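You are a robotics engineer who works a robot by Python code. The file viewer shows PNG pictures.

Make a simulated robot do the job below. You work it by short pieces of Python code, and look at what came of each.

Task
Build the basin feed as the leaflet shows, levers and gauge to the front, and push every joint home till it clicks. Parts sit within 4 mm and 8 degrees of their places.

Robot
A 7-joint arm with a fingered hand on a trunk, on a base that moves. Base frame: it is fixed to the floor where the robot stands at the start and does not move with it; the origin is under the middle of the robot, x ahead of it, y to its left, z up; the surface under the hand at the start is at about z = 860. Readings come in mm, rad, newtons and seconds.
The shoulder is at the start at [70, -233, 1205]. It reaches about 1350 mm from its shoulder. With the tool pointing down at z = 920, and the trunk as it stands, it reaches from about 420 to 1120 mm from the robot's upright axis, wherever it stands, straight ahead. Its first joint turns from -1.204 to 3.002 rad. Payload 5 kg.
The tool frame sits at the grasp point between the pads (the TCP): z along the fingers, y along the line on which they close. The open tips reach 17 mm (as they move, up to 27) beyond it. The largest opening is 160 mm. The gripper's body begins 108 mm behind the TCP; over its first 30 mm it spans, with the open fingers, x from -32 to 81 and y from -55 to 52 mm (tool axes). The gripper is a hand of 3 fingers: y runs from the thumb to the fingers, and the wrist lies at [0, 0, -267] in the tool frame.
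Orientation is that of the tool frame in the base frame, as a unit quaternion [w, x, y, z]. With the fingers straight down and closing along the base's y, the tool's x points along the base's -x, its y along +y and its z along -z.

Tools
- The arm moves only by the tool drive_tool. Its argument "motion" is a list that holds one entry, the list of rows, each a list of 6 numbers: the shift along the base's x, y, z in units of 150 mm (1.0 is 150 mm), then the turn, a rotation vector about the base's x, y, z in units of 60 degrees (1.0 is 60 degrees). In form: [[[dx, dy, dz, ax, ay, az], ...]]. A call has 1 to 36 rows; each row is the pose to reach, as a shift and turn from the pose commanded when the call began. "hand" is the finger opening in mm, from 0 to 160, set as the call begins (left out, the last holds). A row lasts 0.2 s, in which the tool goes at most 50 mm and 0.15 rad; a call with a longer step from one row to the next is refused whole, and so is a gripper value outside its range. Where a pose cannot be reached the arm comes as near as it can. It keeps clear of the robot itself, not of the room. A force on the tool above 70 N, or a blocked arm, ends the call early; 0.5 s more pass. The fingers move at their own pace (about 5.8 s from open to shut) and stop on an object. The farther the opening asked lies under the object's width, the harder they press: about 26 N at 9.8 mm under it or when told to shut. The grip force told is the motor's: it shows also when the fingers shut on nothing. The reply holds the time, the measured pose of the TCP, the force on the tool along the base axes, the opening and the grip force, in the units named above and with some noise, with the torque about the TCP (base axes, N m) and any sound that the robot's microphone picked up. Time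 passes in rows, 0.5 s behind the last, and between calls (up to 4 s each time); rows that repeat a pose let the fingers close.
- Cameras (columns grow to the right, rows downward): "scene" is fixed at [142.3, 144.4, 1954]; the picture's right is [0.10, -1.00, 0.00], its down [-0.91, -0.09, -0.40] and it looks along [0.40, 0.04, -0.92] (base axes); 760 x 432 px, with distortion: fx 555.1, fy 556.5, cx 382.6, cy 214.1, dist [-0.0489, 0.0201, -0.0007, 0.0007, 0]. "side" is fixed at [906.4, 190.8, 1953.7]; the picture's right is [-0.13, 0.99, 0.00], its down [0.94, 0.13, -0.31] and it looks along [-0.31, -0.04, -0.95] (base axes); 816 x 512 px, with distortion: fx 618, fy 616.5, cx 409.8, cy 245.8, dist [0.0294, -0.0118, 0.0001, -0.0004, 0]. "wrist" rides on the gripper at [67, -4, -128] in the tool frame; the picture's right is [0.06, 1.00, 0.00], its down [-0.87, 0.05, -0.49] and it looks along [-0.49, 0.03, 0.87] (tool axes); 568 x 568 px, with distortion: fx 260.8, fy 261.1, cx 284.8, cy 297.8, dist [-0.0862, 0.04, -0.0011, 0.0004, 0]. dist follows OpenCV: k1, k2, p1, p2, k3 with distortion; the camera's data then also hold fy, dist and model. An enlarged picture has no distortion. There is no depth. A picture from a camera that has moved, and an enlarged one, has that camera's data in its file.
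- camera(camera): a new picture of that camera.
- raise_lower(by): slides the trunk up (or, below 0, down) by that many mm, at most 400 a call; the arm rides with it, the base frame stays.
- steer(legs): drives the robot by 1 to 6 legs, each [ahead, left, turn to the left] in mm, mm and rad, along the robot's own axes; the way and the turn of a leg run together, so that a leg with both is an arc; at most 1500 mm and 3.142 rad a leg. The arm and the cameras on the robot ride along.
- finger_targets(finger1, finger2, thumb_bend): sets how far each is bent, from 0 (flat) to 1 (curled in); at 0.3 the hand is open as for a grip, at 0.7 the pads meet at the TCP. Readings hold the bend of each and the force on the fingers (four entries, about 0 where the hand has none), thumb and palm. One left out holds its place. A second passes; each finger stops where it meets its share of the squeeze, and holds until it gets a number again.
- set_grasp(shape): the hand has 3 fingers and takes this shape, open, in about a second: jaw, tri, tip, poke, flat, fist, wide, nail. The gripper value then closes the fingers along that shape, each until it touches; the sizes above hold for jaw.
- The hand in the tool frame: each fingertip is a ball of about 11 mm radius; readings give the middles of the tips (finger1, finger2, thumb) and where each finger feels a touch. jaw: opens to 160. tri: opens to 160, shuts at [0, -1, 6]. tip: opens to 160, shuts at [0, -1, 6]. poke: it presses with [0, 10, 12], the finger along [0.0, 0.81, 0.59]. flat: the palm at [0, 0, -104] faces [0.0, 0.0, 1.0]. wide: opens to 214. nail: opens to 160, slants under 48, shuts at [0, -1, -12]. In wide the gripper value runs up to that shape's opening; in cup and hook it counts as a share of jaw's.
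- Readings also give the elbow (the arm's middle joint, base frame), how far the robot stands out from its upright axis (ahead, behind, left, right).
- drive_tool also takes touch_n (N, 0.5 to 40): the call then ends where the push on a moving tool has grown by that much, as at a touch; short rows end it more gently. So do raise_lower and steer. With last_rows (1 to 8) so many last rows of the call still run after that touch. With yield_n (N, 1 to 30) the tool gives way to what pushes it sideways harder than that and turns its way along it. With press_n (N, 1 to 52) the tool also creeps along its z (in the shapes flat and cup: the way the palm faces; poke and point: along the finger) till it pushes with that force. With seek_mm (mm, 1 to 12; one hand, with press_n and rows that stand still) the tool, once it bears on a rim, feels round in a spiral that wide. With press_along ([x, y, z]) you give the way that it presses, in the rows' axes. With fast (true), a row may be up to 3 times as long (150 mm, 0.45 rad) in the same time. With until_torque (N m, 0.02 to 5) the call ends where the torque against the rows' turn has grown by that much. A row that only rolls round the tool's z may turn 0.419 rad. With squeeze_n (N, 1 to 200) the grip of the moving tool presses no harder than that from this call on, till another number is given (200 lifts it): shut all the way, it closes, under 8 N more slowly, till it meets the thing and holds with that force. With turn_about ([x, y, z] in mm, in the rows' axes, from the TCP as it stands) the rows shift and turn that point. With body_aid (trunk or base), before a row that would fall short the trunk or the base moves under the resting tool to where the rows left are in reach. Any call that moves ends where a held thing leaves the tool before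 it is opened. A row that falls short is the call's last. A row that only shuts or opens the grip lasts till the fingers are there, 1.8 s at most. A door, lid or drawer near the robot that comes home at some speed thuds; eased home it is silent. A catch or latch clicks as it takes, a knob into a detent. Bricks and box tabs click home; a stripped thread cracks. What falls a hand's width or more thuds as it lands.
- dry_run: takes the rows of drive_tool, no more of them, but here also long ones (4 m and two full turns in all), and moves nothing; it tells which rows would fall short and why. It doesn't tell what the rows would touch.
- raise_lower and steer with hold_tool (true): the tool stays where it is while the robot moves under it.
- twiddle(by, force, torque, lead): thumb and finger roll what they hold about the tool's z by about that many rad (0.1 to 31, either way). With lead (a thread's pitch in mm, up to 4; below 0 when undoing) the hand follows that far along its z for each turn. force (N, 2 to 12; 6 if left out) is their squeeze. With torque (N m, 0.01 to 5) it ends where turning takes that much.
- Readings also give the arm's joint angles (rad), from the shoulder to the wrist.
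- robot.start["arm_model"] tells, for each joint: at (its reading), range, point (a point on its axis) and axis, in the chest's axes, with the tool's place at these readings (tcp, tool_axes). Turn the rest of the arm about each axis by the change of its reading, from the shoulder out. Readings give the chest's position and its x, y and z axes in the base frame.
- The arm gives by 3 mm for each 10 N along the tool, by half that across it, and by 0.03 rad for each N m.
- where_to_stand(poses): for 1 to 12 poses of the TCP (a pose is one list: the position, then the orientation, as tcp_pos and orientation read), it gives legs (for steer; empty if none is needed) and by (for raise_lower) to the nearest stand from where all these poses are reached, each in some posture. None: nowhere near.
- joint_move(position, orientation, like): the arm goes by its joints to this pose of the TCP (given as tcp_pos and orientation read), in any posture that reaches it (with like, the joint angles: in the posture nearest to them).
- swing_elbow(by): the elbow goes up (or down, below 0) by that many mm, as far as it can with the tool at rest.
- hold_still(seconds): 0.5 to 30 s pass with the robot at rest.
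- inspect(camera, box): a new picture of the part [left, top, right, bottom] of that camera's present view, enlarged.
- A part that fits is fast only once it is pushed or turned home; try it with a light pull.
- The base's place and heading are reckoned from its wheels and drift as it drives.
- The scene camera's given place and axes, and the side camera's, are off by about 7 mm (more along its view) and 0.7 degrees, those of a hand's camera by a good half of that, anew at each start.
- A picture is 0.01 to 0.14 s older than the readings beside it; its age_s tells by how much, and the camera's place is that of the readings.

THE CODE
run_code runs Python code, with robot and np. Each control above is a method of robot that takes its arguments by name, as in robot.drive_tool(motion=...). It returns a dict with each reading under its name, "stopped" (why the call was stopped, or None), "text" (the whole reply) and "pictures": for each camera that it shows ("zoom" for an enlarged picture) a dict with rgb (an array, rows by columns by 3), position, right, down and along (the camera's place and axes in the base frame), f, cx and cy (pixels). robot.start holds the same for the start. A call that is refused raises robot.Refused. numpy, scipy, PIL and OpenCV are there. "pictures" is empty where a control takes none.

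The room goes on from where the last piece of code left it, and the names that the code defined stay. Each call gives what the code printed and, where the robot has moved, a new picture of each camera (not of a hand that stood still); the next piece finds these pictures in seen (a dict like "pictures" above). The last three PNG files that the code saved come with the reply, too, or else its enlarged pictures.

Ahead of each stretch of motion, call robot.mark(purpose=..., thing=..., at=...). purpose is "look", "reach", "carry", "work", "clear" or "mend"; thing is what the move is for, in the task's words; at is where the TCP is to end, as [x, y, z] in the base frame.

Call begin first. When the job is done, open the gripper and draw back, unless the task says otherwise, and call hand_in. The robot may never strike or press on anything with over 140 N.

Request:
begin()

```text
The code runs in /workdir/runs/start0.
time: 0.0
tcp_pos: [645.9, 250.5, 1207.1]
orientation: [-0.001, 0.0, 1.0, 0.0]
ft_force: [0.7, 1.2, 0.0]
torque: [0.01, -0.02, 0.02]
width: 159.6
grip_force: 0.0
shape: jaw
bend: [0.3, 0.3, 0.3]
finger forces: [0.1, 0.0, 0.0, 0.0, 0.0, 0.0]
fingertips: [[14.8, 89.9, 7.0], [-15.1, 90.1, 7.0], [0.0, -91.8, 5.1]]
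joint angles: [2.267, -0.058, -1.71, 1.478, -1.461, 0.707, 1.525]
elbow: [503.0, -164.7, 1560.0]
trunk travel left (down, up): [-595.0, 345.0]
robot x, y, heading: [-2.5, 3.0, -0.0]
stands out: [702.0, 280.0, 354.0, 307.0]
chest position: [5.9, -1.0, 1203.4]
chest axes: [[1.0, 0.0, -0.0043], [0.0, 1.0, 0.0007], [0.0043, -0.0007, 1.0]]
at 0 s; pictures: scene, wrist, side
```

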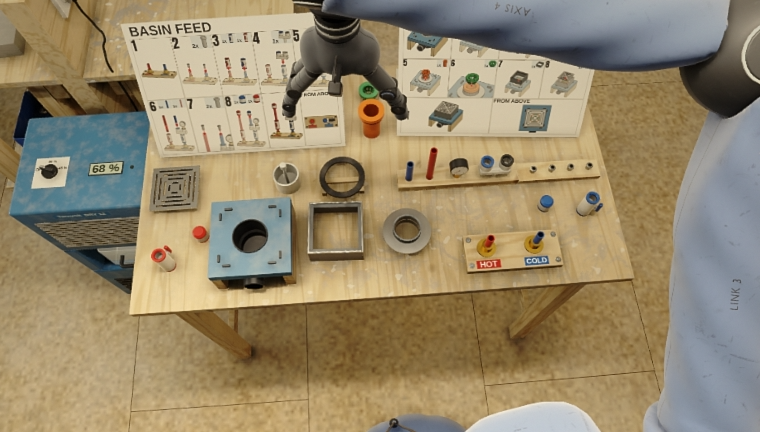

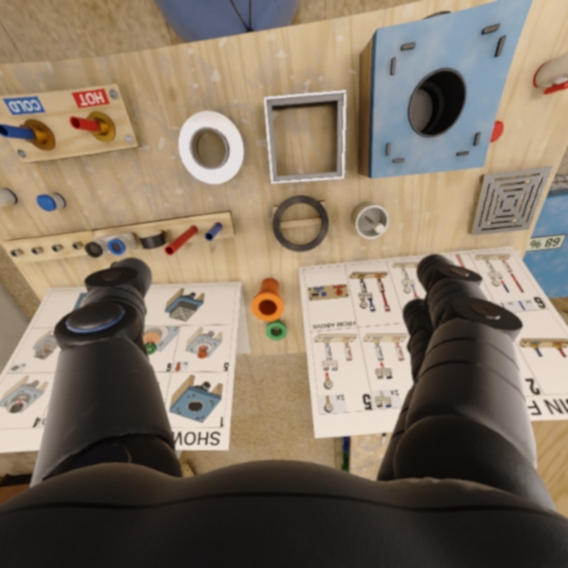

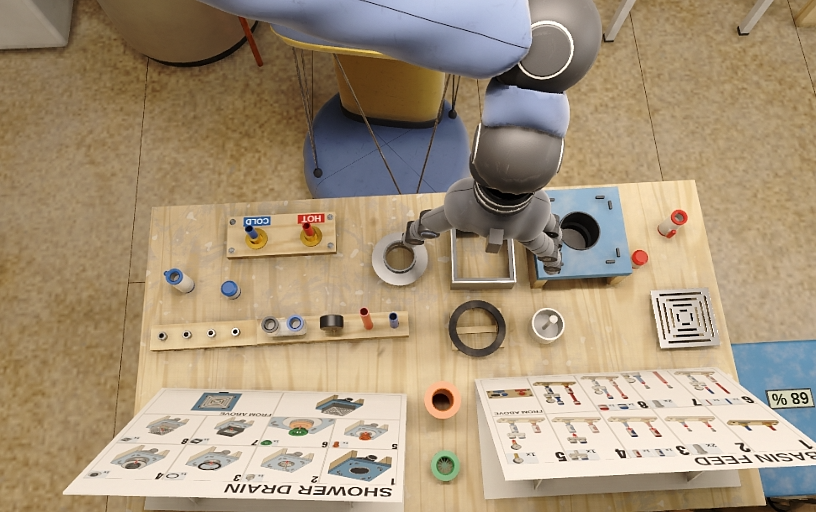

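```python
from PIL import Image
import cv2
def zoom(cam, box, name, rot=False):
    r = robot.inspect(camera=cam, box=box)
    p = r['pictures']['zoom']
    im = Image.fromarray(p['rgb'])
    if rot: im = im.rotate(180)
    im.save(name)
    print(name, p['rgb'].shape, {k:v for k,v in p.items() if k!='rgb'})
    return p
z1=zoom('scene',[115,10,240,90],'a.png')
z2=zoom('scene',[135,85,260,165],'b.png')
z3=zoom('scene',[230,75,355,155],'c.png')
print(robot.start.keys())
print(robot.start['arm_model'])
```

```text
a.png (434, 760, 3) {'position': array([ 142.3,  144.4, 1954. ]), 'right': array([ 0.0966, -0.9953,  0.    ]), 'down': array([-0.9107, -0.0884, -0.4035]), 'along': array([ 0.4016,  0.039 , -0.915 ]), 'f': 2932.9, 'cx': 1477.5, 'cy': 1091.8, 'age_s': 0.113}
b.png (434, 760, 3) {'position': array([ 142.3,  144.4, 1954. ]), 'right': array([ 0.0966, -0.9953,  0.    ]), 'down': array([-0.9107, -0.0884, -0.4035]), 'along': array([ 0.4016,  0.039 , -0.915 ]), 'f': 2972.1, 'cx': 1379.9, 'cy': 697.0, 'age_s': 0.113}
c.png (434, 760, 3) {'position': array([ 142.3,  144.4, 1954. ]), 'right': array([ 0.0966, -0.9953,  0.    ]), 'down': array([-0.9107, -0.0884, -0.4035]), 'along': array([ 0.4016,  0.039 , -0.915 ]), 'f': 2990.4, 'cx': 868.2, 'cy': 751.9, 'age_s': 0.113}
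dict_keys(['stopped', 'text', 'time', 'tcp_pos', 'orientation', 'ft_force', 'torque', 'width', 'grip_force', 'shape', 'bend', 'finger forces', 'fingertips', 'joint angles', 'elbow', 'trunk travel left (down, up)', 'robot x, y, heading', 'stands out', 'chest position', 'chest axes', 'pictures', 'arm_model'])
{'at': [2.26771, -0.05777, -1.71077, 1.47864, -1.46032, 0.70599, 1.52612], 'range': [[-1.15192, 2.96706], [-0.40143, 2.56563], [-2.56563, 2.56563], [0.03491, 2.51327], [-1.46608, 1.46608], [-2.00713, 2.00713], [-3.00197, 3.00197]], 'point': [[64.8, -144.4, 0.9], [64.8, -232.4, 1.0], [193.4, -222.6, 109.5], [495.0, -162.4, 357.2], [572.8, 256.1, 346.1], [634.4, 253.3, 274.9], [634.8, 253.2, 219.9]], 'axis': [[0.0, -1.0, 0.0007], [0.6451, -0.0005, -0.7641], [0.7628, 0.0582, 0.644], [-0.645, 0.1398, 0.7513], [0.7553, -0.033, 0.6546], [0.0446, 0.999, -0.001], [0.0075, -0.0014, -1.0]], 'slides': [False, False, False, False, False, False, False], 'tcp': [636.4, 252.9, 8.2], 'tool_axes': [[-1.0, -0.0002, -0.0075], [-0.0002, 1.0, -0.0014], [0.0075, -0.0014, -1.0]]}
at 0 s; pictures: a.png, b.png, c.png
```

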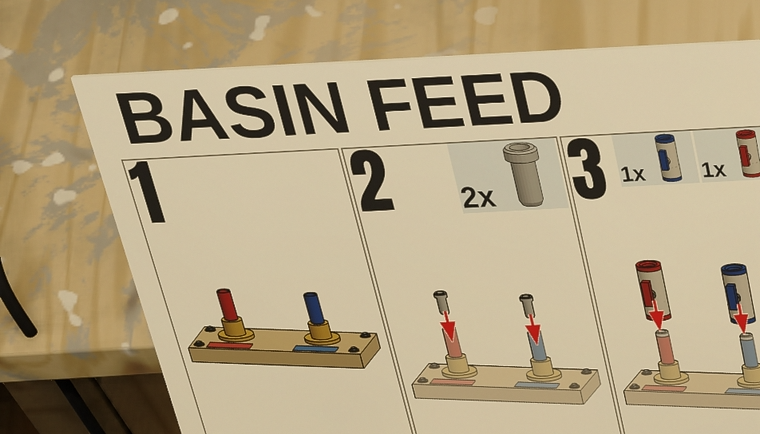

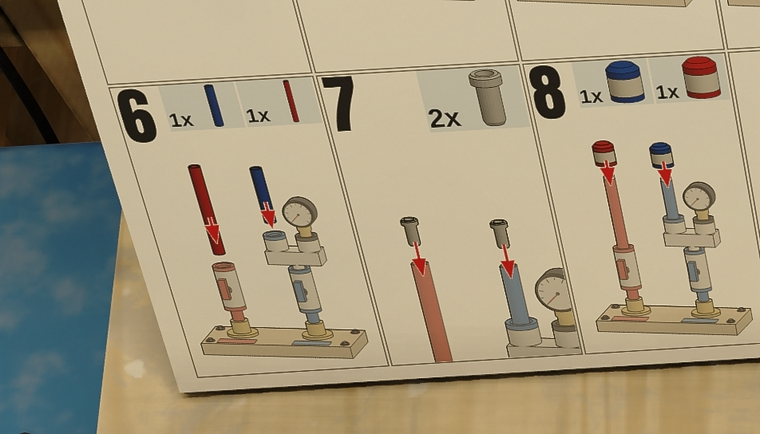

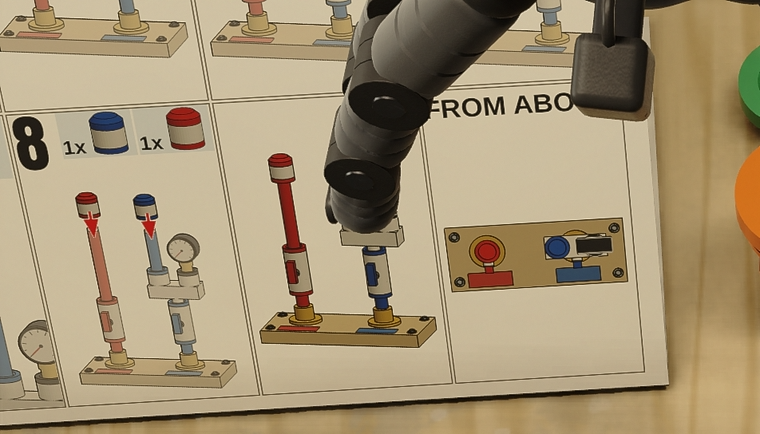

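```python
z1=zoom('scene',[205,20,310,95],'a.png')
z2=zoom('side',[480,370,640,480],'b.png',True)
z3=zoom('side',[580,365,740,475],'c.png',True)
```

```text
a.png (434, 760, 3) {'position': array([ 142.3,  144.4, 1954. ]), 'right': array([ 0.0966, -0.9953,  0.    ]), 'down': array([-0.9107, -0.0884, -0.4035]), 'along': array([ 0.4016,  0.039 , -0.915 ]), 'f': 3156.6, 'cx': 1097.1, 'cy': 1111.6, 'age_s': 0.113}
b.png (510, 816, 3) {'position': array([ 906.4,  190.8, 1953.7]), 'right': array([-0.1324,  0.9912,  0.    ]), 'down': array([ 0.942 ,  0.1259, -0.311 ]), 'along': array([-0.3082, -0.0412, -0.9504]), 'f': 2868.6, 'cx': -286.3, 'cy': -575.1, 'age_s': 0.112}
c.png (510, 816, 3) {'position': array([ 906.4,  190.8, 1953.7]), 'right': array([-0.1324,  0.9912,  0.    ]), 'down': array([ 0.942 ,  0.1259, -0.311 ]), 'along': array([-0.3082, -0.0412, -0.9504]), 'f': 2866.4, 'cx': -744.8, 'cy': -549.8, 'age_s': 0.112}
at 0 s; pictures: a.png, b.png, c.png
```

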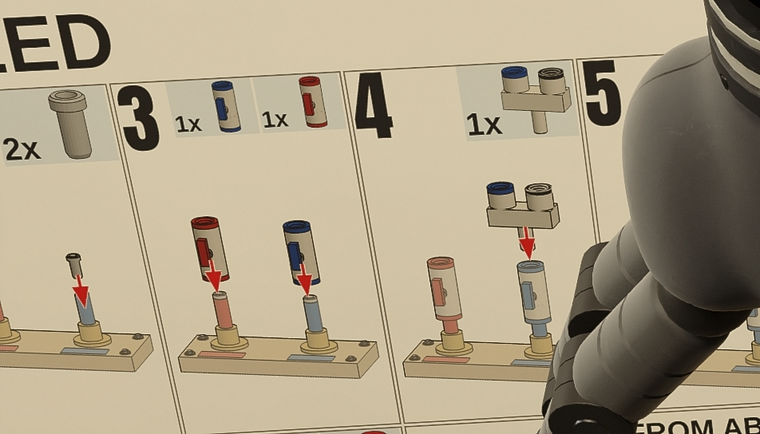

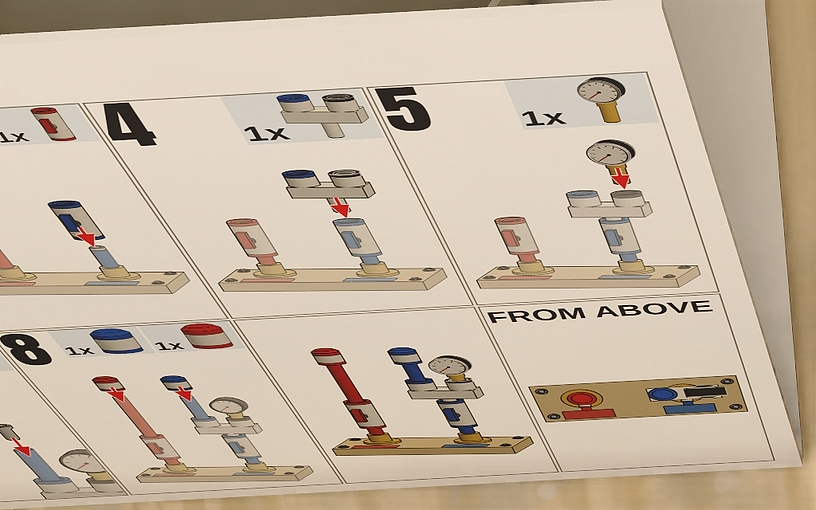

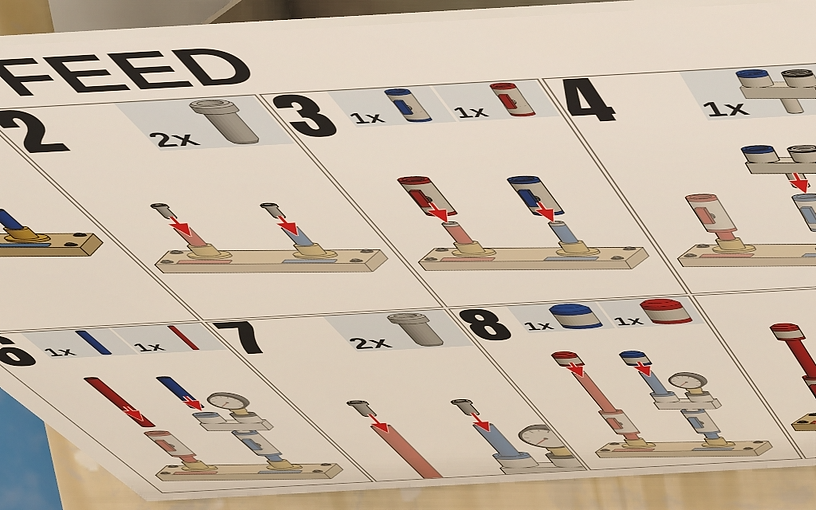

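```python
z1=zoom('scene',[390,135,520,205],'a.png')
z2=zoom('scene',[495,145,620,225],'b.png')
z3=zoom('scene',[450,210,575,285],'c.png')
```

```text
a.png (434, 760, 3) {'position': array([ 142.3,  144.4, 1954. ]), 'right': array([ 0.0966, -0.9953,  0.    ]), 'down': array([-0.9107, -0.0884, -0.4035]), 'along': array([ 0.4016,  0.039 , -0.915 ]), 'f': 3234.1, 'cx': -43.2, 'cy': 473.9, 'age_s': 0.113}
b.png (434, 760, 3) {'position': array([ 142.3,  144.4, 1954. ]), 'right': array([ 0.0966, -0.9953,  0.    ]), 'down': array([-0.9107, -0.0884, -0.4035]), 'along': array([ 0.4016,  0.039 , -0.915 ]), 'f': 2996.7, 'cx': -569.7, 'cy': 374.5, 'age_s': 0.113}
c.png (434, 760, 3) {'position': array([ 142.3,  144.4, 1954. ]), 'right': array([ 0.0966, -0.9953,  0.    ]), 'down': array([-0.9107, -0.0884, -0.4035]), 'along': array([ 0.4016,  0.039 , -0.915 ]), 'f': 3201.9, 'cx': -372.5, 'cy': 23.4, 'age_s': 0.113}
at 0 s; pictures: a.png, b.png, c.png
```

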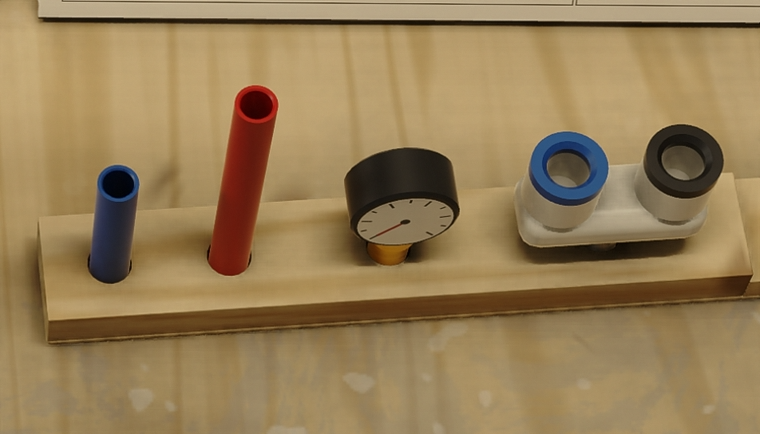

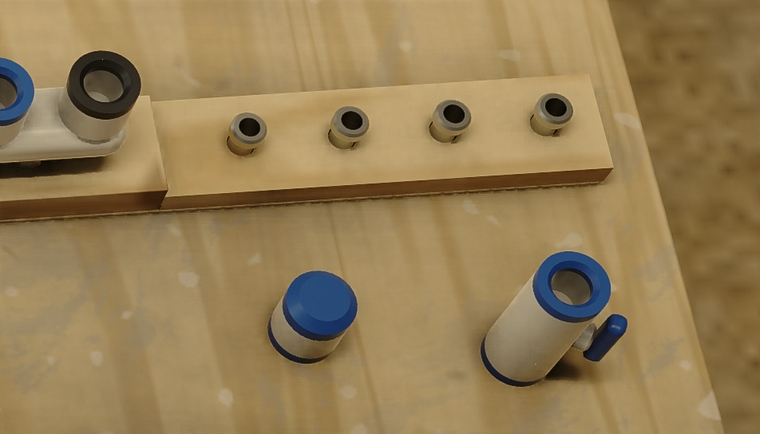

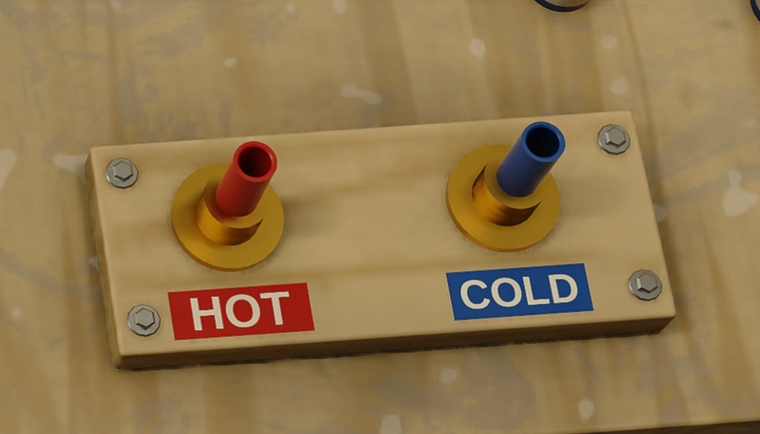

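```python
S1,S2,S3=z1,z2,z3
D1=zoom('side',[250,280,420,365],'a.png')
D2=zoom('side',[140,255,300,360],'b.png')
D3=zoom('side',[215,195,350,275],'c.png')
```

```text
a.png (510, 816, 3) {'position': array([ 906.4,  190.8, 1953.7]), 'right': array([-0.1324,  0.9912,  0.    ]), 'down': array([ 0.942 ,  0.1259, -0.311 ]), 'along': array([-0.3082, -0.0412, -0.9504]), 'f': 2972.1, 'cx': 766.7, 'cy': -114.4, 'age_s': 0.112}
b.png (510, 816, 3) {'position': array([ 906.4,  190.8, 1953.7]), 'right': array([-0.1324,  0.9912,  0.    ]), 'down': array([ 0.942 ,  0.1259, -0.311 ]), 'along': array([-0.3082, -0.0412, -0.9504]), 'f': 2999.0, 'cx': 1324.7, 'cy': -44.5, 'age_s': 0.112}
c.png (510, 816, 3) {'position': array([ 906.4,  190.8, 1953.7]), 'right': array([-0.1324,  0.9912,  0.    ]), 'down': array([ 0.942 ,  0.1259, -0.311 ]), 'along': array([-0.3082, -0.0412, -0.9504]), 'f': 3753.1, 'cx': 1179.1, 'cy': 320.6, 'age_s': 0.112}
at 0 s; pictures: a.png, b.png, c.png
```

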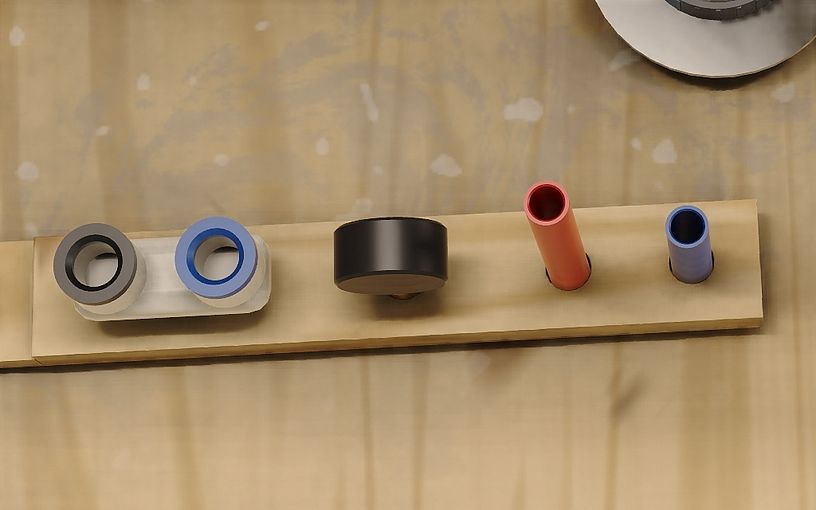

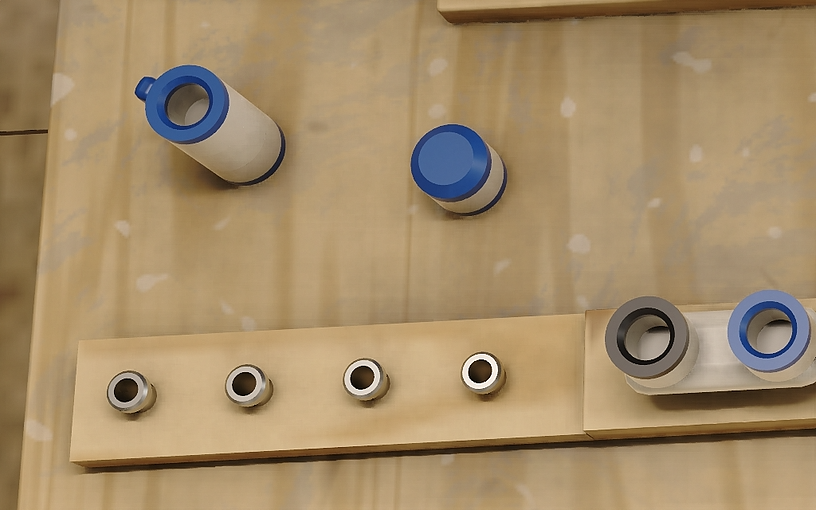

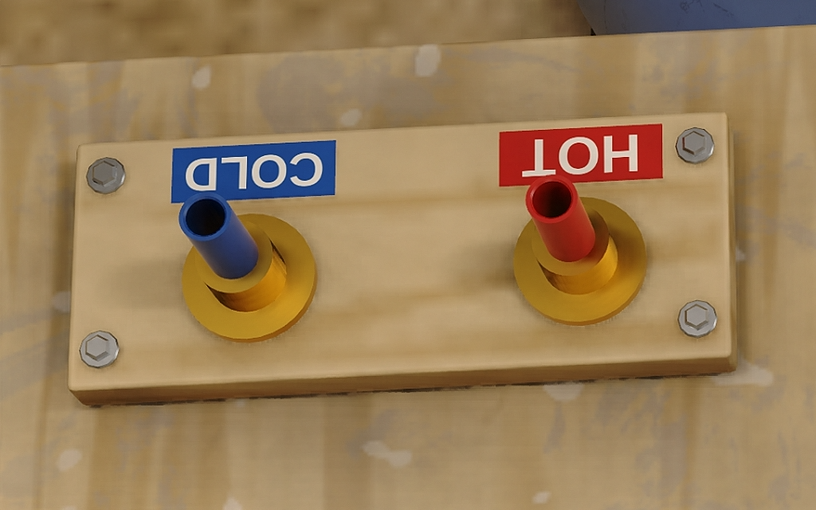

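```python
S4=zoom('scene',[130,210,235,285],'a.png')
D4=zoom('side',[600,195,720,280],'b.png')
z3=zoom('scene',[290,100,350,145],'c.png')
```

```text
a.png (434, 760, 3) {'position': array([ 142.3,  144.4, 1954. ]), 'right': array([ 0.0966, -0.9953,  0.    ]), 'down': array([-0.9107, -0.0884, -0.4035]), 'along': array([ 0.4016,  0.039 , -0.915 ]), 'f': 3184.3, 'cx': 1537.7, 'cy': 23.3, 'age_s': 0.113}
b.png (510, 816, 3) {'position': array([ 906.4,  190.8, 1953.7]), 'right': array([-0.1324,  0.9912,  0.    ]), 'down': array([ 0.942 ,  0.1259, -0.311 ]), 'along': array([-0.3082, -0.0412, -0.9504]), 'f': 3705.9, 'cx': -1085.4, 'cy': 304.7, 'age_s': 0.112}
c.png (434, 760, 3) {'position': array([ 142.3,  144.4, 1954. ]), 'right': array([ 0.0966, -0.9953,  0.    ]), 'down': array([-0.9107, -0.0884, -0.4035]), 'along': array([ 0.4016,  0.039 , -0.915 ]), 'f': 5336.5, 'cx': 983.3, 'cy': 1097.2, 'age_s': 0.113}
at 0 s; pictures: a.png, b.png, c.png
```

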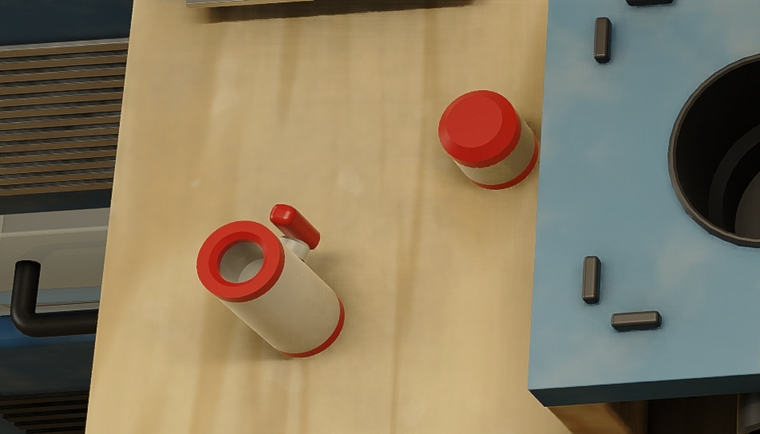

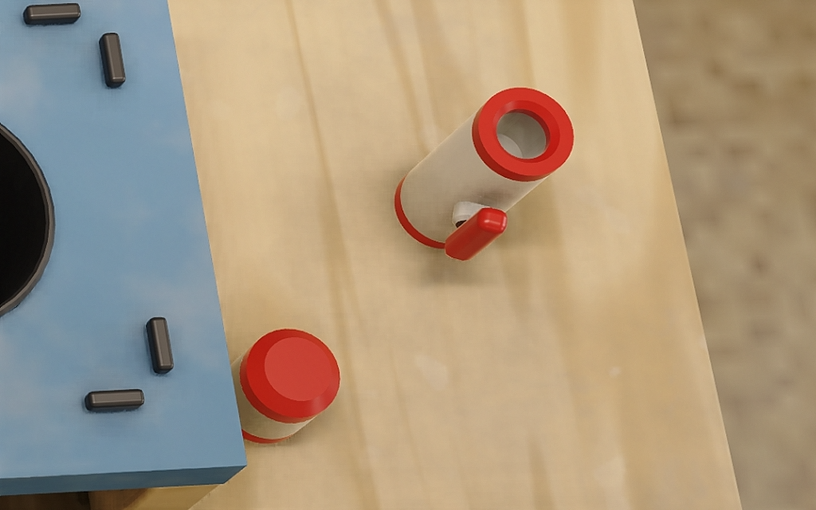

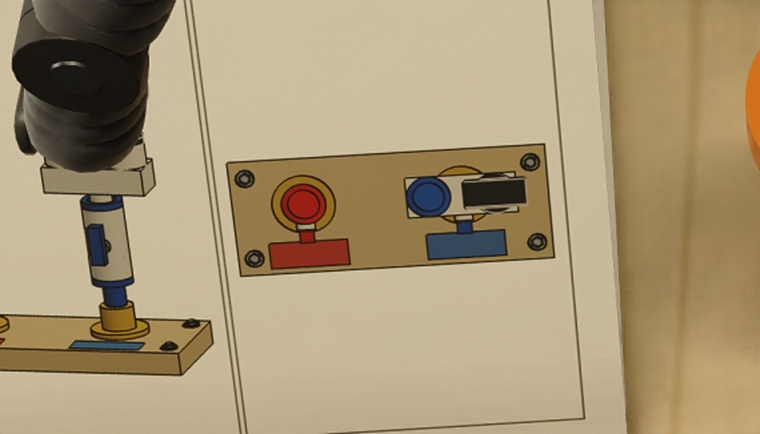

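```python
np.set_printoptions(precision=2,suppress=True,linewidth=160)
def ray(p,u,v):
    d=p['along']+p['right']*(u-p['cx'])/p['f']+p['down']*(v-p['cy'])/p.get('fy',p['f'])
    return np.array(p['position'],float), d/np.linalg.norm(d)
def tri(rays):
    A=np.zeros((3,3));b=np.zeros(3)
    for o,d in rays:
        M=np.eye(3)-np.outer(d,d);A+=M;b+=M@o
    X=np.linalg.solve(A,b)
    return X,[ (np.eye(3)-np.outer(d,d))@(o-X) for o,d in rays]
obs={
'bpipe':(S1,118.5,182.5,D1,686.5,226.5),
'rpipe':(S1,256,104,D1,547,203),
'tee_b':(S1,568.5,164.5,D1,216,256.5),
'tee_k':(S1,684.5,158,D1,95,263),
'ins1':(S2,249,127,D2,480.5,372),
'ins2':(S2,351.5,120.5,D2,363.5,378.5),
'ins3':(S2,453.5,114,D2,245,384.5),
'ins4':(S2,555.5,107.5,D2,127,390.5),
'bcap':(S2,322,298,D2,447,159),
'bvalve':(S2,572.5,284,D2,186,103),
'hot':(S3,255,160,D3,551,198.5),
'cold':(S3,543.5,140.5,D3,204.5,216),
'rvalve':(S4,239,259,D4,524.5,133),
'rcap':(S4,474.5,119,D4,297,368),
'bolt1':(S3,122,173,D3,698,317.5),
'bolt2':(S3,614,138.5,D3,99,348.5),
'bolt3':(S3,144,319.5,D3,695,144.5),
'bolt4':(S3,646,284,D3,105,174.5),
'bluecorner':(S4,529,390,D4,None,None),
}
for k,(a,u,v,b,u2,v2) in obs.items():
    if u2 is None: continue
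    X,e=tri([ray(a,u,v),ray(b,u2,v2)])
    print(k,X,e[0])
print({k:(v if k!='rgb' else 0) for k,v in robot.start['pictures']['wrist'].items()})
print({k:(v if k!='rgb' else 0) for k,v in robot.start['pictures']['scene'].items()})
W1=zoom('wrist',[0,70,150,180],'a.png')
W2=zoom('wrist',[0,170,130,300],'b.png')
W3=zoom('wrist',[120,170,250,300],'c.png')
```

```text
bpipe [704.72 138.57 942.8 ] [-0.18  2.61 -0.11]
rpipe [712.77  94.39 991.49] [-0.16  2.4  -0.21]
tee_b [734.58 -22.67 931.02] [-0.18  2.64 -0.53]
tee_k [742.18 -64.45 929.58] [-0.17  2.45 -0.59]
ins1 [ 755.12 -132.98  881.39] [-0.18  2.7  -0.8 ]
ins2 [ 762.85 -174.69  880.22] [-0.17  2.53 -0.84]
ins3 [ 770.51 -216.6   879.32] [-0.18  2.63 -0.98]
ins4 [ 778.15 -258.5   878.43] [-0.18  2.59 -1.07]
bcap [ 679.93 -161.02  883.27] [-0.24  3.43 -1.09]
bvalve [ 679.03 -247.62  915.73] [-0.22  3.17 -1.3 ]
hot [561.85 -34.98 930.72] [-0.27  3.8  -0.76]
cold [ 579.78 -134.15  928.37] [-0.26  3.62 -1.08]
rvalve [459.93 612.61 935.14] [-0.27  3.74  1.65]
rcap [529.99 558.57 902.3 ] [-0.25  3.51  1.3 ]
bolt1 [574.83   3.4  875.1 ] [-0.26  3.63 -0.56]
bolt2 [ 607.49 -175.1   871.05] [-0.26  3.62 -1.17]
bolt3 [519.95  -6.65 875.36] [-0.29  4.03 -0.65]
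bolt4 [ 552.33 -185.31  871.06] [-0.28  3.94 -1.29]
{'position': array([ 580.5,  247.1, 1334.8]), 'right': array([-0.06,  1.  ,  0.  ]), 'down': array([0.87, 0.05, 0.49]), 'along': array([ 0.49,  0.03, -0.87]), 'f': 260.8, 'cx': 284.8, 'cy': 297.8, 'fy': 261.1, 'dist': array([-0.09,  0.04, -0.  ,  0.  ,  0.  ]), 'model': 'radial', 'age_s': 0.118, 'rgb': 0}
{'position': array([ 142.3,  144.4, 1954. ]), 'right': array([ 0.1, -1. ,  0. ]), 'down': array([-0.91, -0.09, -0.4 ]), 'along': array([ 0.4 ,  0.04, -0.92]), 'f': 555.1, 'cx': 382.6, 'cy': 214.1, 'fy': 556.5, 'dist': array([-0.05,  0.02, -0.  ,  0.  ,  0.  ]), 'model': 'radial', 'age_s': 0.113, 'rgb': 0}
a.png (568, 568, 3) {'position': array([ 580.5,  247.1, 1334.8]), 'right': array([-0.06,  1.  ,  0.  ]), 'down': array([0.87, 0.05, 0.49]), 'along': array([ 0.49,  0.03, -0.87]), 'f': 943.3, 'cx': 1072.1, 'cy': 933.7, 'age_s': 0.118}
b.png (568, 568, 3) {'position': array([ 580.5,  247.1, 1334.8]), 'right': array([-0.06,  1.  ,  0.  ]), 'down': array([0.87, 0.05, 0.49]), 'along': array([ 0.49,  0.03, -0.87]), 'f': 1063.5, 'cx': 1216.8, 'cy': 550.4, 'age_s': 0.118}
c.png (568, 568, 3) {'position': array([ 580.5,  247.1, 1334.8]), 'right': array([-0.06,  1.  ,  0.  ]), 'down': array([0.87, 0.05, 0.49]), 'along': array([ 0.49,  0.03, -0.87]), 'f': 1082.5, 'cx': 712.6, 'cy': 554.5, 'age_s': 0.118}
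at 0 s; pictures: a.png, b.png, c.png
```

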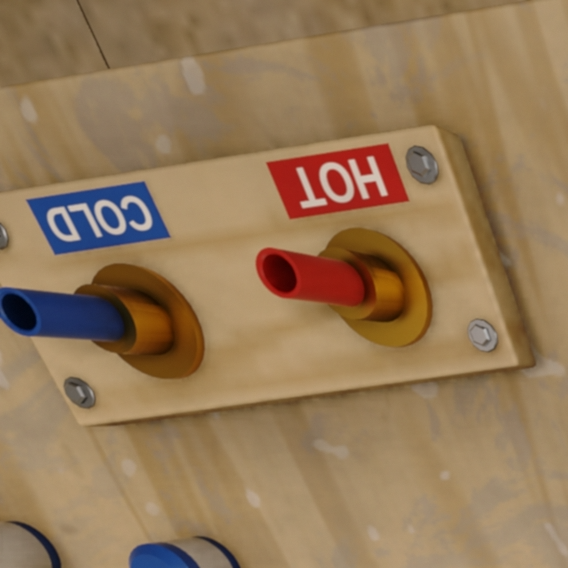

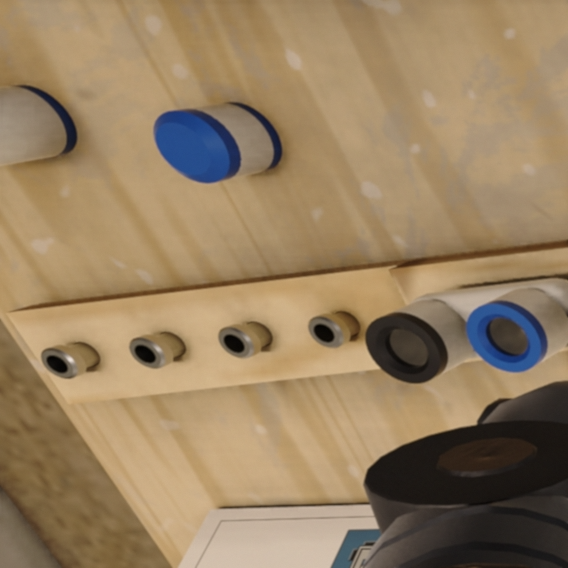

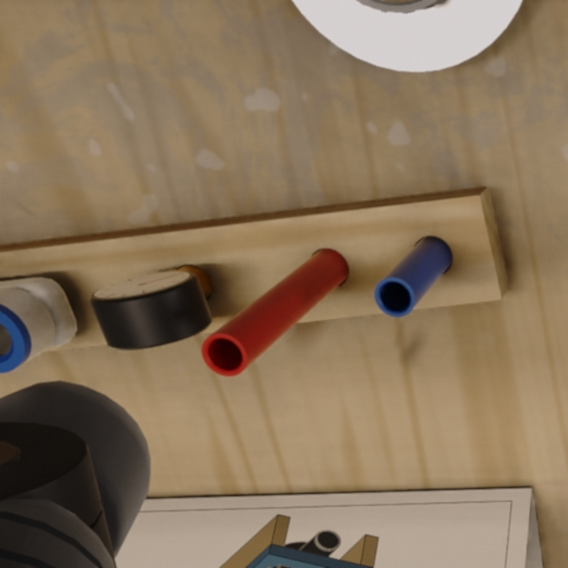

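```python
H1=zoom('scene',[270,20,420,130],'a.png')
H2=zoom('side',[395,170,575,285],'b.png')
H3=zoom('wrist',[30,120,560,568],'c.png')
```

```text
a.png (434, 760, 3) {'position': array([ 142.3,  144.4, 1954. ]), 'right': array([ 0.1, -1. ,  0. ]), 'down': array([-0.91, -0.09, -0.4 ]), 'along': array([ 0.4 ,  0.04, -0.92]), 'f': 2172.2, 'cx': 528.5, 'cy': 762.7, 'age_s': 0.113}
b.png (510, 816, 3) {'position': array([ 906.4,  190.8, 1953.7]), 'right': array([-0.13,  0.99,  0.  ]), 'down': array([ 0.94,  0.13, -0.31]), 'along': array([-0.31, -0.04, -0.95]), 'f': 2735.0, 'cx': 75.7, 'cy': 336.2, 'age_s': 0.112}
c.png (568, 568, 3) {'position': array([ 580.5,  247.1, 1334.8]), 'right': array([-0.06,  1.  ,  0.  ]), 'down': array([0.87, 0.05, 0.49]), 'along': array([ 0.49,  0.03, -0.87]), 'f': 266.6, 'cx': 273.5, 'cy': 249.8, 'age_s': 0.118}
at 0 s; pictures: a.png, b.png, c.png
```

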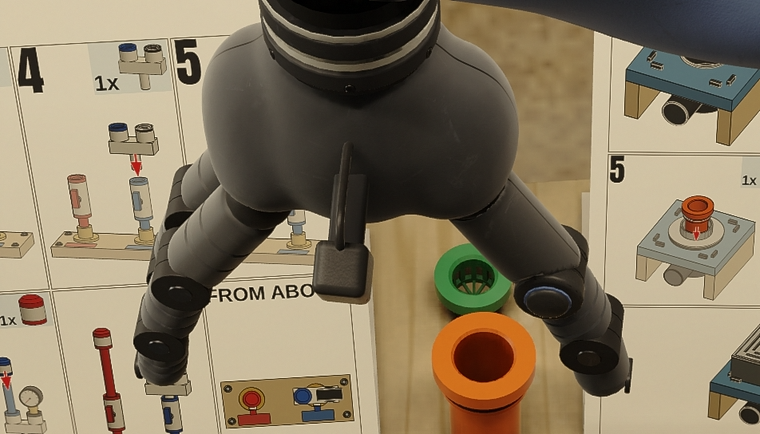

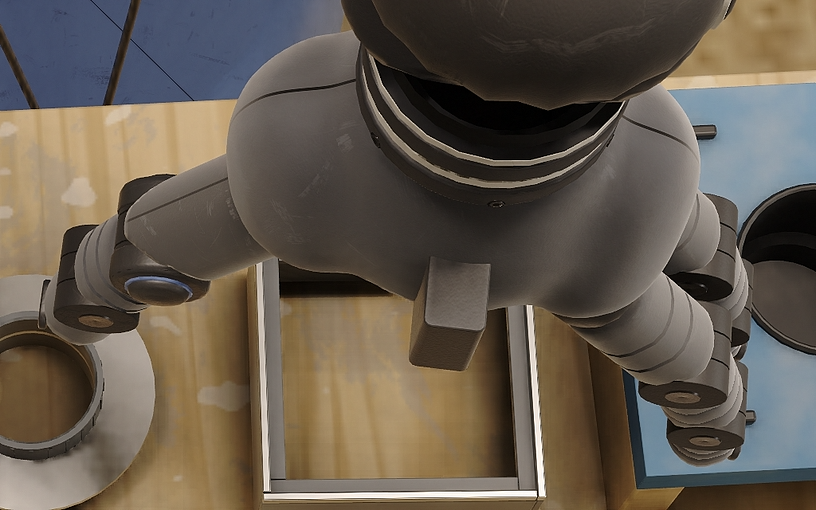

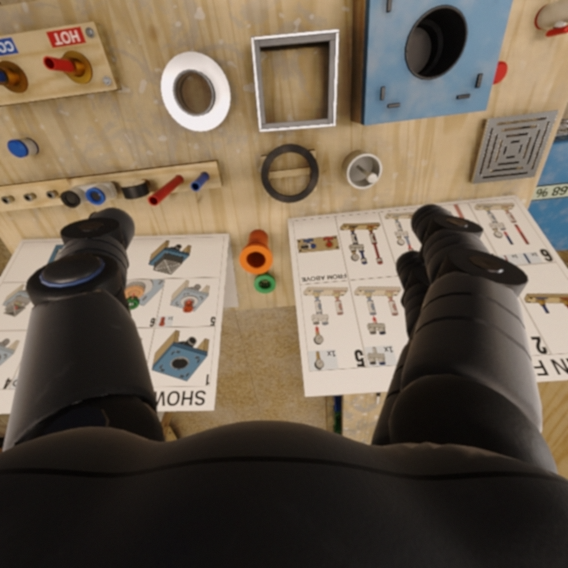

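```python
W4=zoom('wrist',[350,0,568,218],'a.png')
S5=zoom('scene',[195,185,375,295],'b.png')
W5=zoom('wrist',[170,70,370,270],'c.png')
```

```text
a.png (568, 568, 3) {'position': array([ 580.5,  247.1, 1334.8]), 'right': array([-0.06,  1.  ,  0.  ]), 'down': array([0.87, 0.05, 0.49]), 'along': array([ 0.49,  0.03, -0.87]), 'f': 646.3, 'cx': -163.6, 'cy': 766.1, 'age_s': 0.118}
b.png (434, 760, 3) {'position': array([ 142.3,  144.4, 1954. ]), 'right': array([ 0.1, -1. ,  0. ]), 'down': array([-0.91, -0.09, -0.4 ]), 'along': array([ 0.4 ,  0.04, -0.92]), 'f': 2183.7, 'cx': 766.4, 'cy': 114.5, 'age_s': 0.113}
c.png (568, 568, 3) {'position': array([ 580.5,  247.1, 1334.8]), 'right': array([-0.06,  1.  ,  0.  ]), 'down': array([0.87, 0.05, 0.49]), 'along': array([ 0.49,  0.03, -0.87]), 'f': 705.1, 'cx': 326.2, 'cy': 643.0, 'age_s': 0.118}
at 0 s; pictures: a.png, b.png, c.png
```

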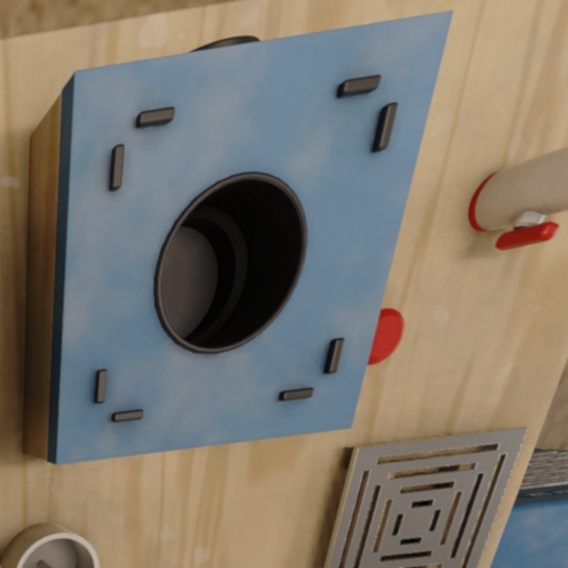

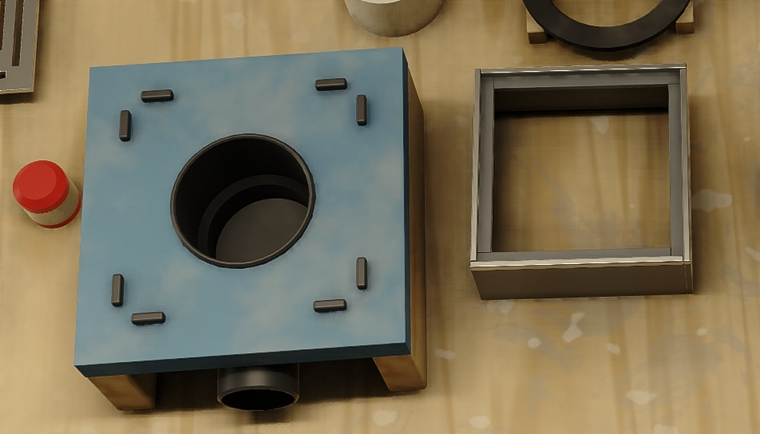

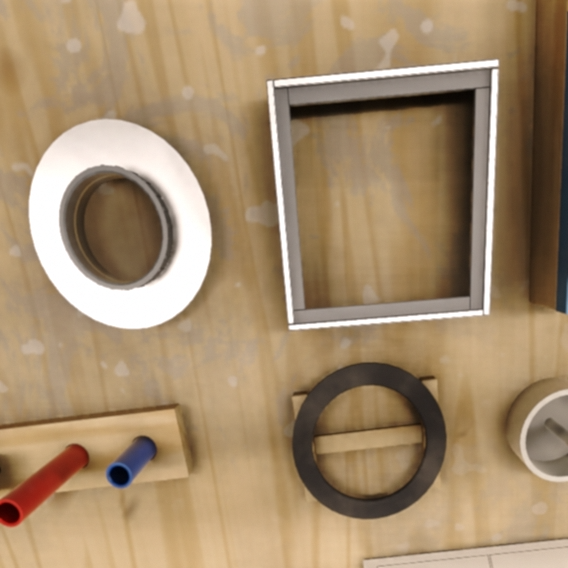

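```python
W6=zoom('wrist',[210,240,360,390],'a.png')
D6=zoom('side',[380,370,540,500],'b.png')
D5=zoom('side',[520,175,680,295],'c.png')
```

```text
a.png (568, 568, 3) {'position': array([ 580.5,  247.1, 1334.8]), 'right': array([-0.06,  1.  ,  0.  ]), 'down': array([0.87, 0.05, 0.49]), 'along': array([ 0.49,  0.03, -0.87]), 'f': 970.3, 'cx': 283.4, 'cy': 217.9, 'age_s': 0.118}
b.png (510, 816, 3) {'position': array([ 906.4,  190.8, 1953.7]), 'right': array([-0.13,  0.99,  0.  ]), 'down': array([ 0.94,  0.13, -0.31]), 'along': array([-0.31, -0.04, -0.95]), 'f': 2437.0, 'cx': 210.4, 'cy': -489.9, 'age_s': 0.112}
c.png (510, 816, 3) {'position': array([ 906.4,  190.8, 1953.7]), 'right': array([-0.13,  0.99,  0.  ]), 'down': array([ 0.94,  0.13, -0.31]), 'along': array([-0.31, -0.04, -0.95]), 'f': 2624.2, 'cx': -396.8, 'cy': 300.9, 'age_s': 0.112}
at 0 s; pictures: a.png, b.png, c.png
```

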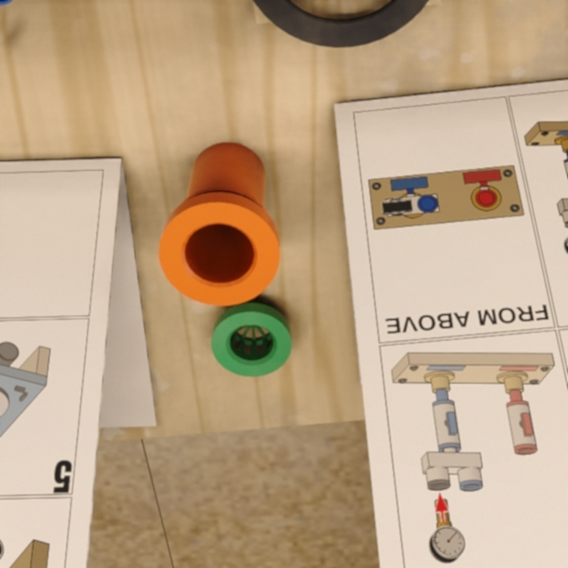

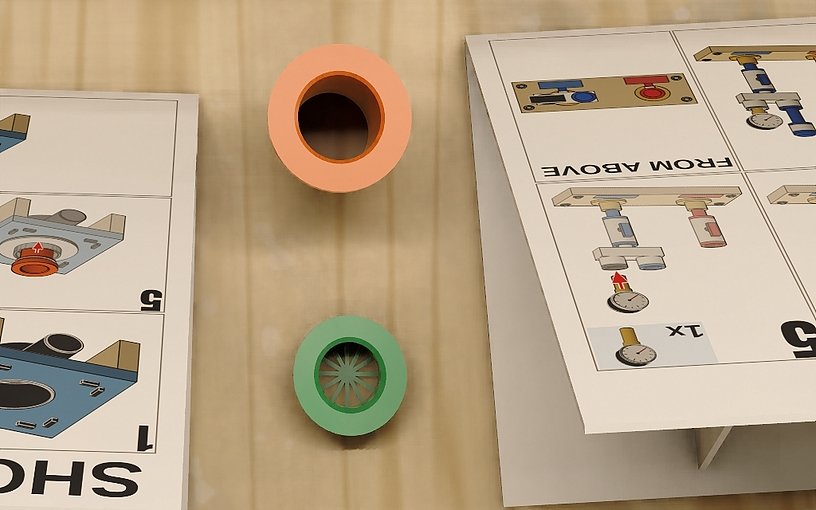

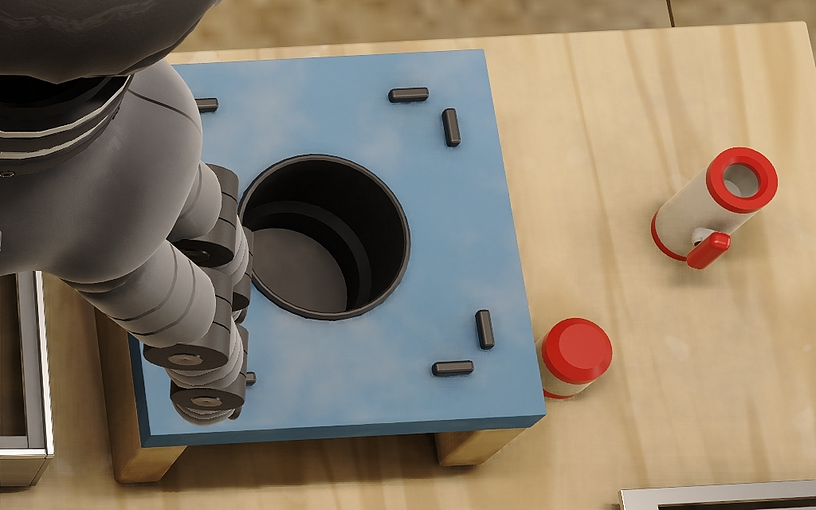

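```python
from scipy.spatial.transform import Rotation as Rot
from scipy.optimize import least_squares
for p in (S1,S2,S3,S4,S5,H1): p['cam']='scene'
for p in (D1,D2,D3,D4,D5,D6,H2): p['cam']='side'
for p in (W1,W2,W3,W4,W5,W6,H3): p['cam']='wrist'; p['grp']=0
OBS=[]
for k,(a,u,v,b,u2,v2) in obs.items():
    if u2 is None: continue
    OBS+= [(k,a,u,v),(k,b,u2,v2)]
OBS+=[('hot',W1,278.5,272.5),('cold',W1,17.5,311.5),('bolt3',W1,421.5,164.5),('bolt1',W1,482,335),('bolt2',W1,78.5,392.5),
('ins1',W2,324.5,331),('ins2',W2,235.5,341.5),('ins3',W2,146.5,351.5),('ins4',W2,57,361.5),('tee_b',W2,506.5,336),('tee_k',W2,405.5,347.5),('bcap',W2,183.5,146),
('bpipe',W3,395,297),('rpipe',W3,224.5,353.5),
('bc_nl',S4,529,389.5),('bc_nl',S5,75,365.5),('bc_nl',D5,484,49.5),('bc_nl',W4,452,11),
('bc_fl',S5,90,67),('bc_fl',D5,545,414),('bc_fl',D4,245.5,465),('bc_fl',W4,353,428.5),
('bc_fr',S5,402,47.5),('bc_fr',D5,149.5,435.5),('bc_fr',W4,56,463),
('bc_nr',S5,405.5,343),('bc_nr',W4,75,71),
('orange',D6,339.5,117.5),('orange',W6,219.5,253),('orange',H1,484,356),
('green',D6,350,375.5),('green',W6,251.5,343),
('lf_br',D6,466.5,36),('lf_br',W6,334.5,104),
('rack_nl',S1,47.5,320),('rack_nl',D1,756,199),('rack_nl',W3,480,192),
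('rack_fl',S1,38,217),('rack_fl',D1,757,318),('rack_fl',W3,501,299),
]
LEVEL=[['ins1','ins2','ins3','ins4'],['hot','cold'],['bolt1','bolt2','bolt3','bolt4'],['rvalve','bvalve'],['rcap','bcap'],['tee_b','tee_k'],['bc_nl','bc_fl','bc_fr','bc_nr']]
CORR={'scene':np.zeros(6),'side':np.zeros(6),'wrist':np.zeros(6)}
GRP={}
def campose(p,corr=None,grp=None):
    corr=CORR if corr is None else corr; grp=GRP if grp is None else grp
    if 'R0' not in p:
        R=np.array([p['right'],p['down'],p['along']],float).T
        U,_,Vt=np.linalg.svd(R);p['R0']=U@Vt
    R=p['R0']
    c=corr[p['cam']].copy()
    if p.get('grp') in grp: c=c+grp[p['grp']]
    return np.array(p['position'],float)+R@c[:3], R@cv2.Rodrigues(c[3:]*1e-3)[0]
def proj(p,X,pose=None):
    o,R=campose(p) if pose is None else pose
    q=(np.asarray(X,float)-o)@R
    x=q[...,0]/q[...,2];y=q[...,1]/q[...,2]
    if 'dist' in p:
        k1,k2,p1,p2,k3=p['dist'];r2=x*x+y*y;s=1+k1*r2+k2*r2*r2+k3*r2**3
        x,y=x*s+2*p1*x*y+p2*(r2+2*x*x),y*s+p1*(r2+2*y*y)+2*p2*x*y
    return np.stack([p['cx']+p['f']*x,p['cy']+p.get('fy',p['f'])*y],-1)
def ray(p,u,v):
    o,R=campose(p)
    x,y=(u-p['cx'])/p['f'],(v-p['cy'])/p.get('fy',p['f'])
    if 'dist' in p:
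        x,y=cv2.undistortPoints(np.array([[[x,y]]],float),np.eye(3),np.array(p['dist'],float))[0,0]
    d=R@np.array([x,y,1]);return o,d/np.linalg.norm(d)
def onz(p,u,v,z):
    o,d=ray(p,u,v);return o+d*(z-o[2])/d[2]
KNOWN=[]  # (name, xyz, sigma xyz)
PT={}
def BA(verbose=True):
    global CORR,GRP,PT
    names=sorted({o[0] for o in OBS}); names=[n for n in names if sum(o[0]==n for o in OBS)>1 or any(k[0]==n for k in KNOWN)]
    ob=[o for o in OBS if o[0] in names]
    grps=sorted({o[1]['grp'] for o in ob if 'grp' in o[1]})
    X0=[]
    for n in names:
        kn=[k for k in KNOWN if k[0]==n and max(k[2])<50]
        X0.append(np.array(kn[0][1],float) if kn else PT[n] if n in PT else tri([ray(o[1],o[2],o[3]) for o in ob if o[0]==n])[0])
    cams=['scene','side','wrist']
    x0=np.concatenate([CORR[c] for c in cams]+[GRP.get(g,np.zeros(6)) for g in grps]+X0)
    pics={id(o[1]):o[1] for o in ob}
    idx={i:[j for j,o in enumerate(ob) if id(o[1])==i] for i in pics}
    ni=np.array([names.index(o[0]) for o in ob]); uv=np.array([[o[2],o[3]] for o in ob],float)
    def unpack(x):
        return {c:x[6*i:6*i+6] for i,c in enumerate(cams)},{g:x[18+6*i:24+6*i] for i,g in enumerate(grps)},x[18+6*len(grps):].reshape(-1,3)
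    def reproj(x):
        c,g,X=unpack(x);e=np.zeros_like(uv)
        for i,p in pics.items(): e[idx[i]]=proj(p,X[ni[idx[i]]],campose(p,c,g))-uv[idx[i]]
        return e
    def res(x):
        c,g,X=unpack(x)
        r=[reproj(x).ravel()/0.7]
        for cam in cams:
            s=0.55 if cam=='wrist' else 1
            r.append(c[cam]/(s*np.array([4,4,7,8,8,8])))
        for k in g: r.append(g[k]/np.array([.4,.4,.4,1.5,1.5,1.5]))
        for L in LEVEL:
            z=np.array([X[names.index(n),2] for n in L if n in names]); r.append((z-z.mean())/0.1)
        for n,P,s in KNOWN:
            if n in names: r.append((X[names.index(n)]-P)/np.array(s))
        return np.concatenate(r)
    s=least_squares(res,x0,loss='soft_l1',f_scale=2)
    CORR,GRP,X=unpack(s.x);PT=dict(zip(names,X))
    e=reproj(s.x)
    cov=np.linalg.inv(s.jac.T@s.jac);sd=np.sqrt(np.diag(cov))[18+6*len(grps):].reshape(-1,3)
    print('rms',np.sqrt((e**2).mean()),CORR)
    for o,ee in zip(ob,e):
        if np.abs(ee).max()>1.8: print('  big',o[0],o[1]['cam'],o[1].get('grp'),ee)
    if verbose:
        print(GRP)
        for n,d in zip(names,sd):
            if verbose is True or n in verbose: print(n,PT[n],d)
BA()
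```

```text
rms 0.5794581311434268 {'scene': array([-0.94,  0.63, -1.34, -4.63,  7.91, -8.  ]), 'side': array([-0.01, -1.1 ,  1.17, -1.41, -1.19,  8.77]), 'wrist': array([-0.25,  0.49,  0.98,  0.3 , -4.2 , -4.6 ])}
  big bc_fl wrist 0 [-2.3  -0.66]
  big rack_fl side None [3.38 0.33]
{0: array([-0.01,  0.02,  0.01,  0.03, -0.45, -0.48])}
bc_fl [575.97 528.66 930.3 ] [2.8  3.   5.08]
bc_fr [604.13 370.8  930.26] [2.68 2.25 5.08]
bc_nl [418.36 500.28 930.28] [2.86 2.88 5.08]
bc_nr [446.49 342.65 930.28] [2.65 2.18 5.08]
bcap [ 676.96 -167.11  882.89] [3.23 3.58 5.43]
bolt1 [572.64  -2.8  869.8 ] [2.8  2.61 5.53]
bolt2 [ 604.88 -181.33  869.8 ] [3.11 3.64 5.53]
bolt3 [517.4  -12.83 869.81] [2.79 2.67 5.53]
bolt4 [ 549.44 -191.49  869.81] [3.08 3.71 5.53]
bpipe [703.65 133.33 934.83] [2.89 2.12 5.06]
bvalve [ 676.16 -253.41  916.09] [3.35 4.1  5.19]
cold [ 577.25 -139.93  926.42] [2.93 3.34 5.13]
green [926.57 247.77 873.09] [4.   2.38 5.57]
hot [559.43 -40.78 926.43] [2.76 2.77 5.13]
ins1 [ 752.78 -139.5   879.48] [3.43 3.44 5.46]
ins2 [ 760.31 -181.    879.46] [3.53 3.7  5.46]
ins3 [ 767.76 -222.78  879.46] [3.63 3.98 5.46]
ins4 [ 775.13 -264.63  879.49] [3.73 4.26 5.46]
lf_br [779.75 284.5  855.59] [3.29 2.19 5.67]
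orange [827.63 229.52 934.85] [3.39 2.17 5.1 ]
rack_fl [721.2  160.99 870.41] [3.04 2.13 5.55]
rack_nl [677.39 153.99 871.26] [2.89 2.09 5.54]
rcap [528.52 559.18 882.94] [2.91 3.2  5.43]
rpipe [711.4   89.17 985.39] [2.88 2.22 4.71]
rvalve [457.74 614.37 916.06] [3.   3.53 5.19]
tee_b [732.82 -28.78 925.91] [3.14 2.78 5.13]
tee_k [740.25 -70.52 925.9 ] [3.22 3.   5.12]
at 0 s; pictures: none, as the robot has not moved
```

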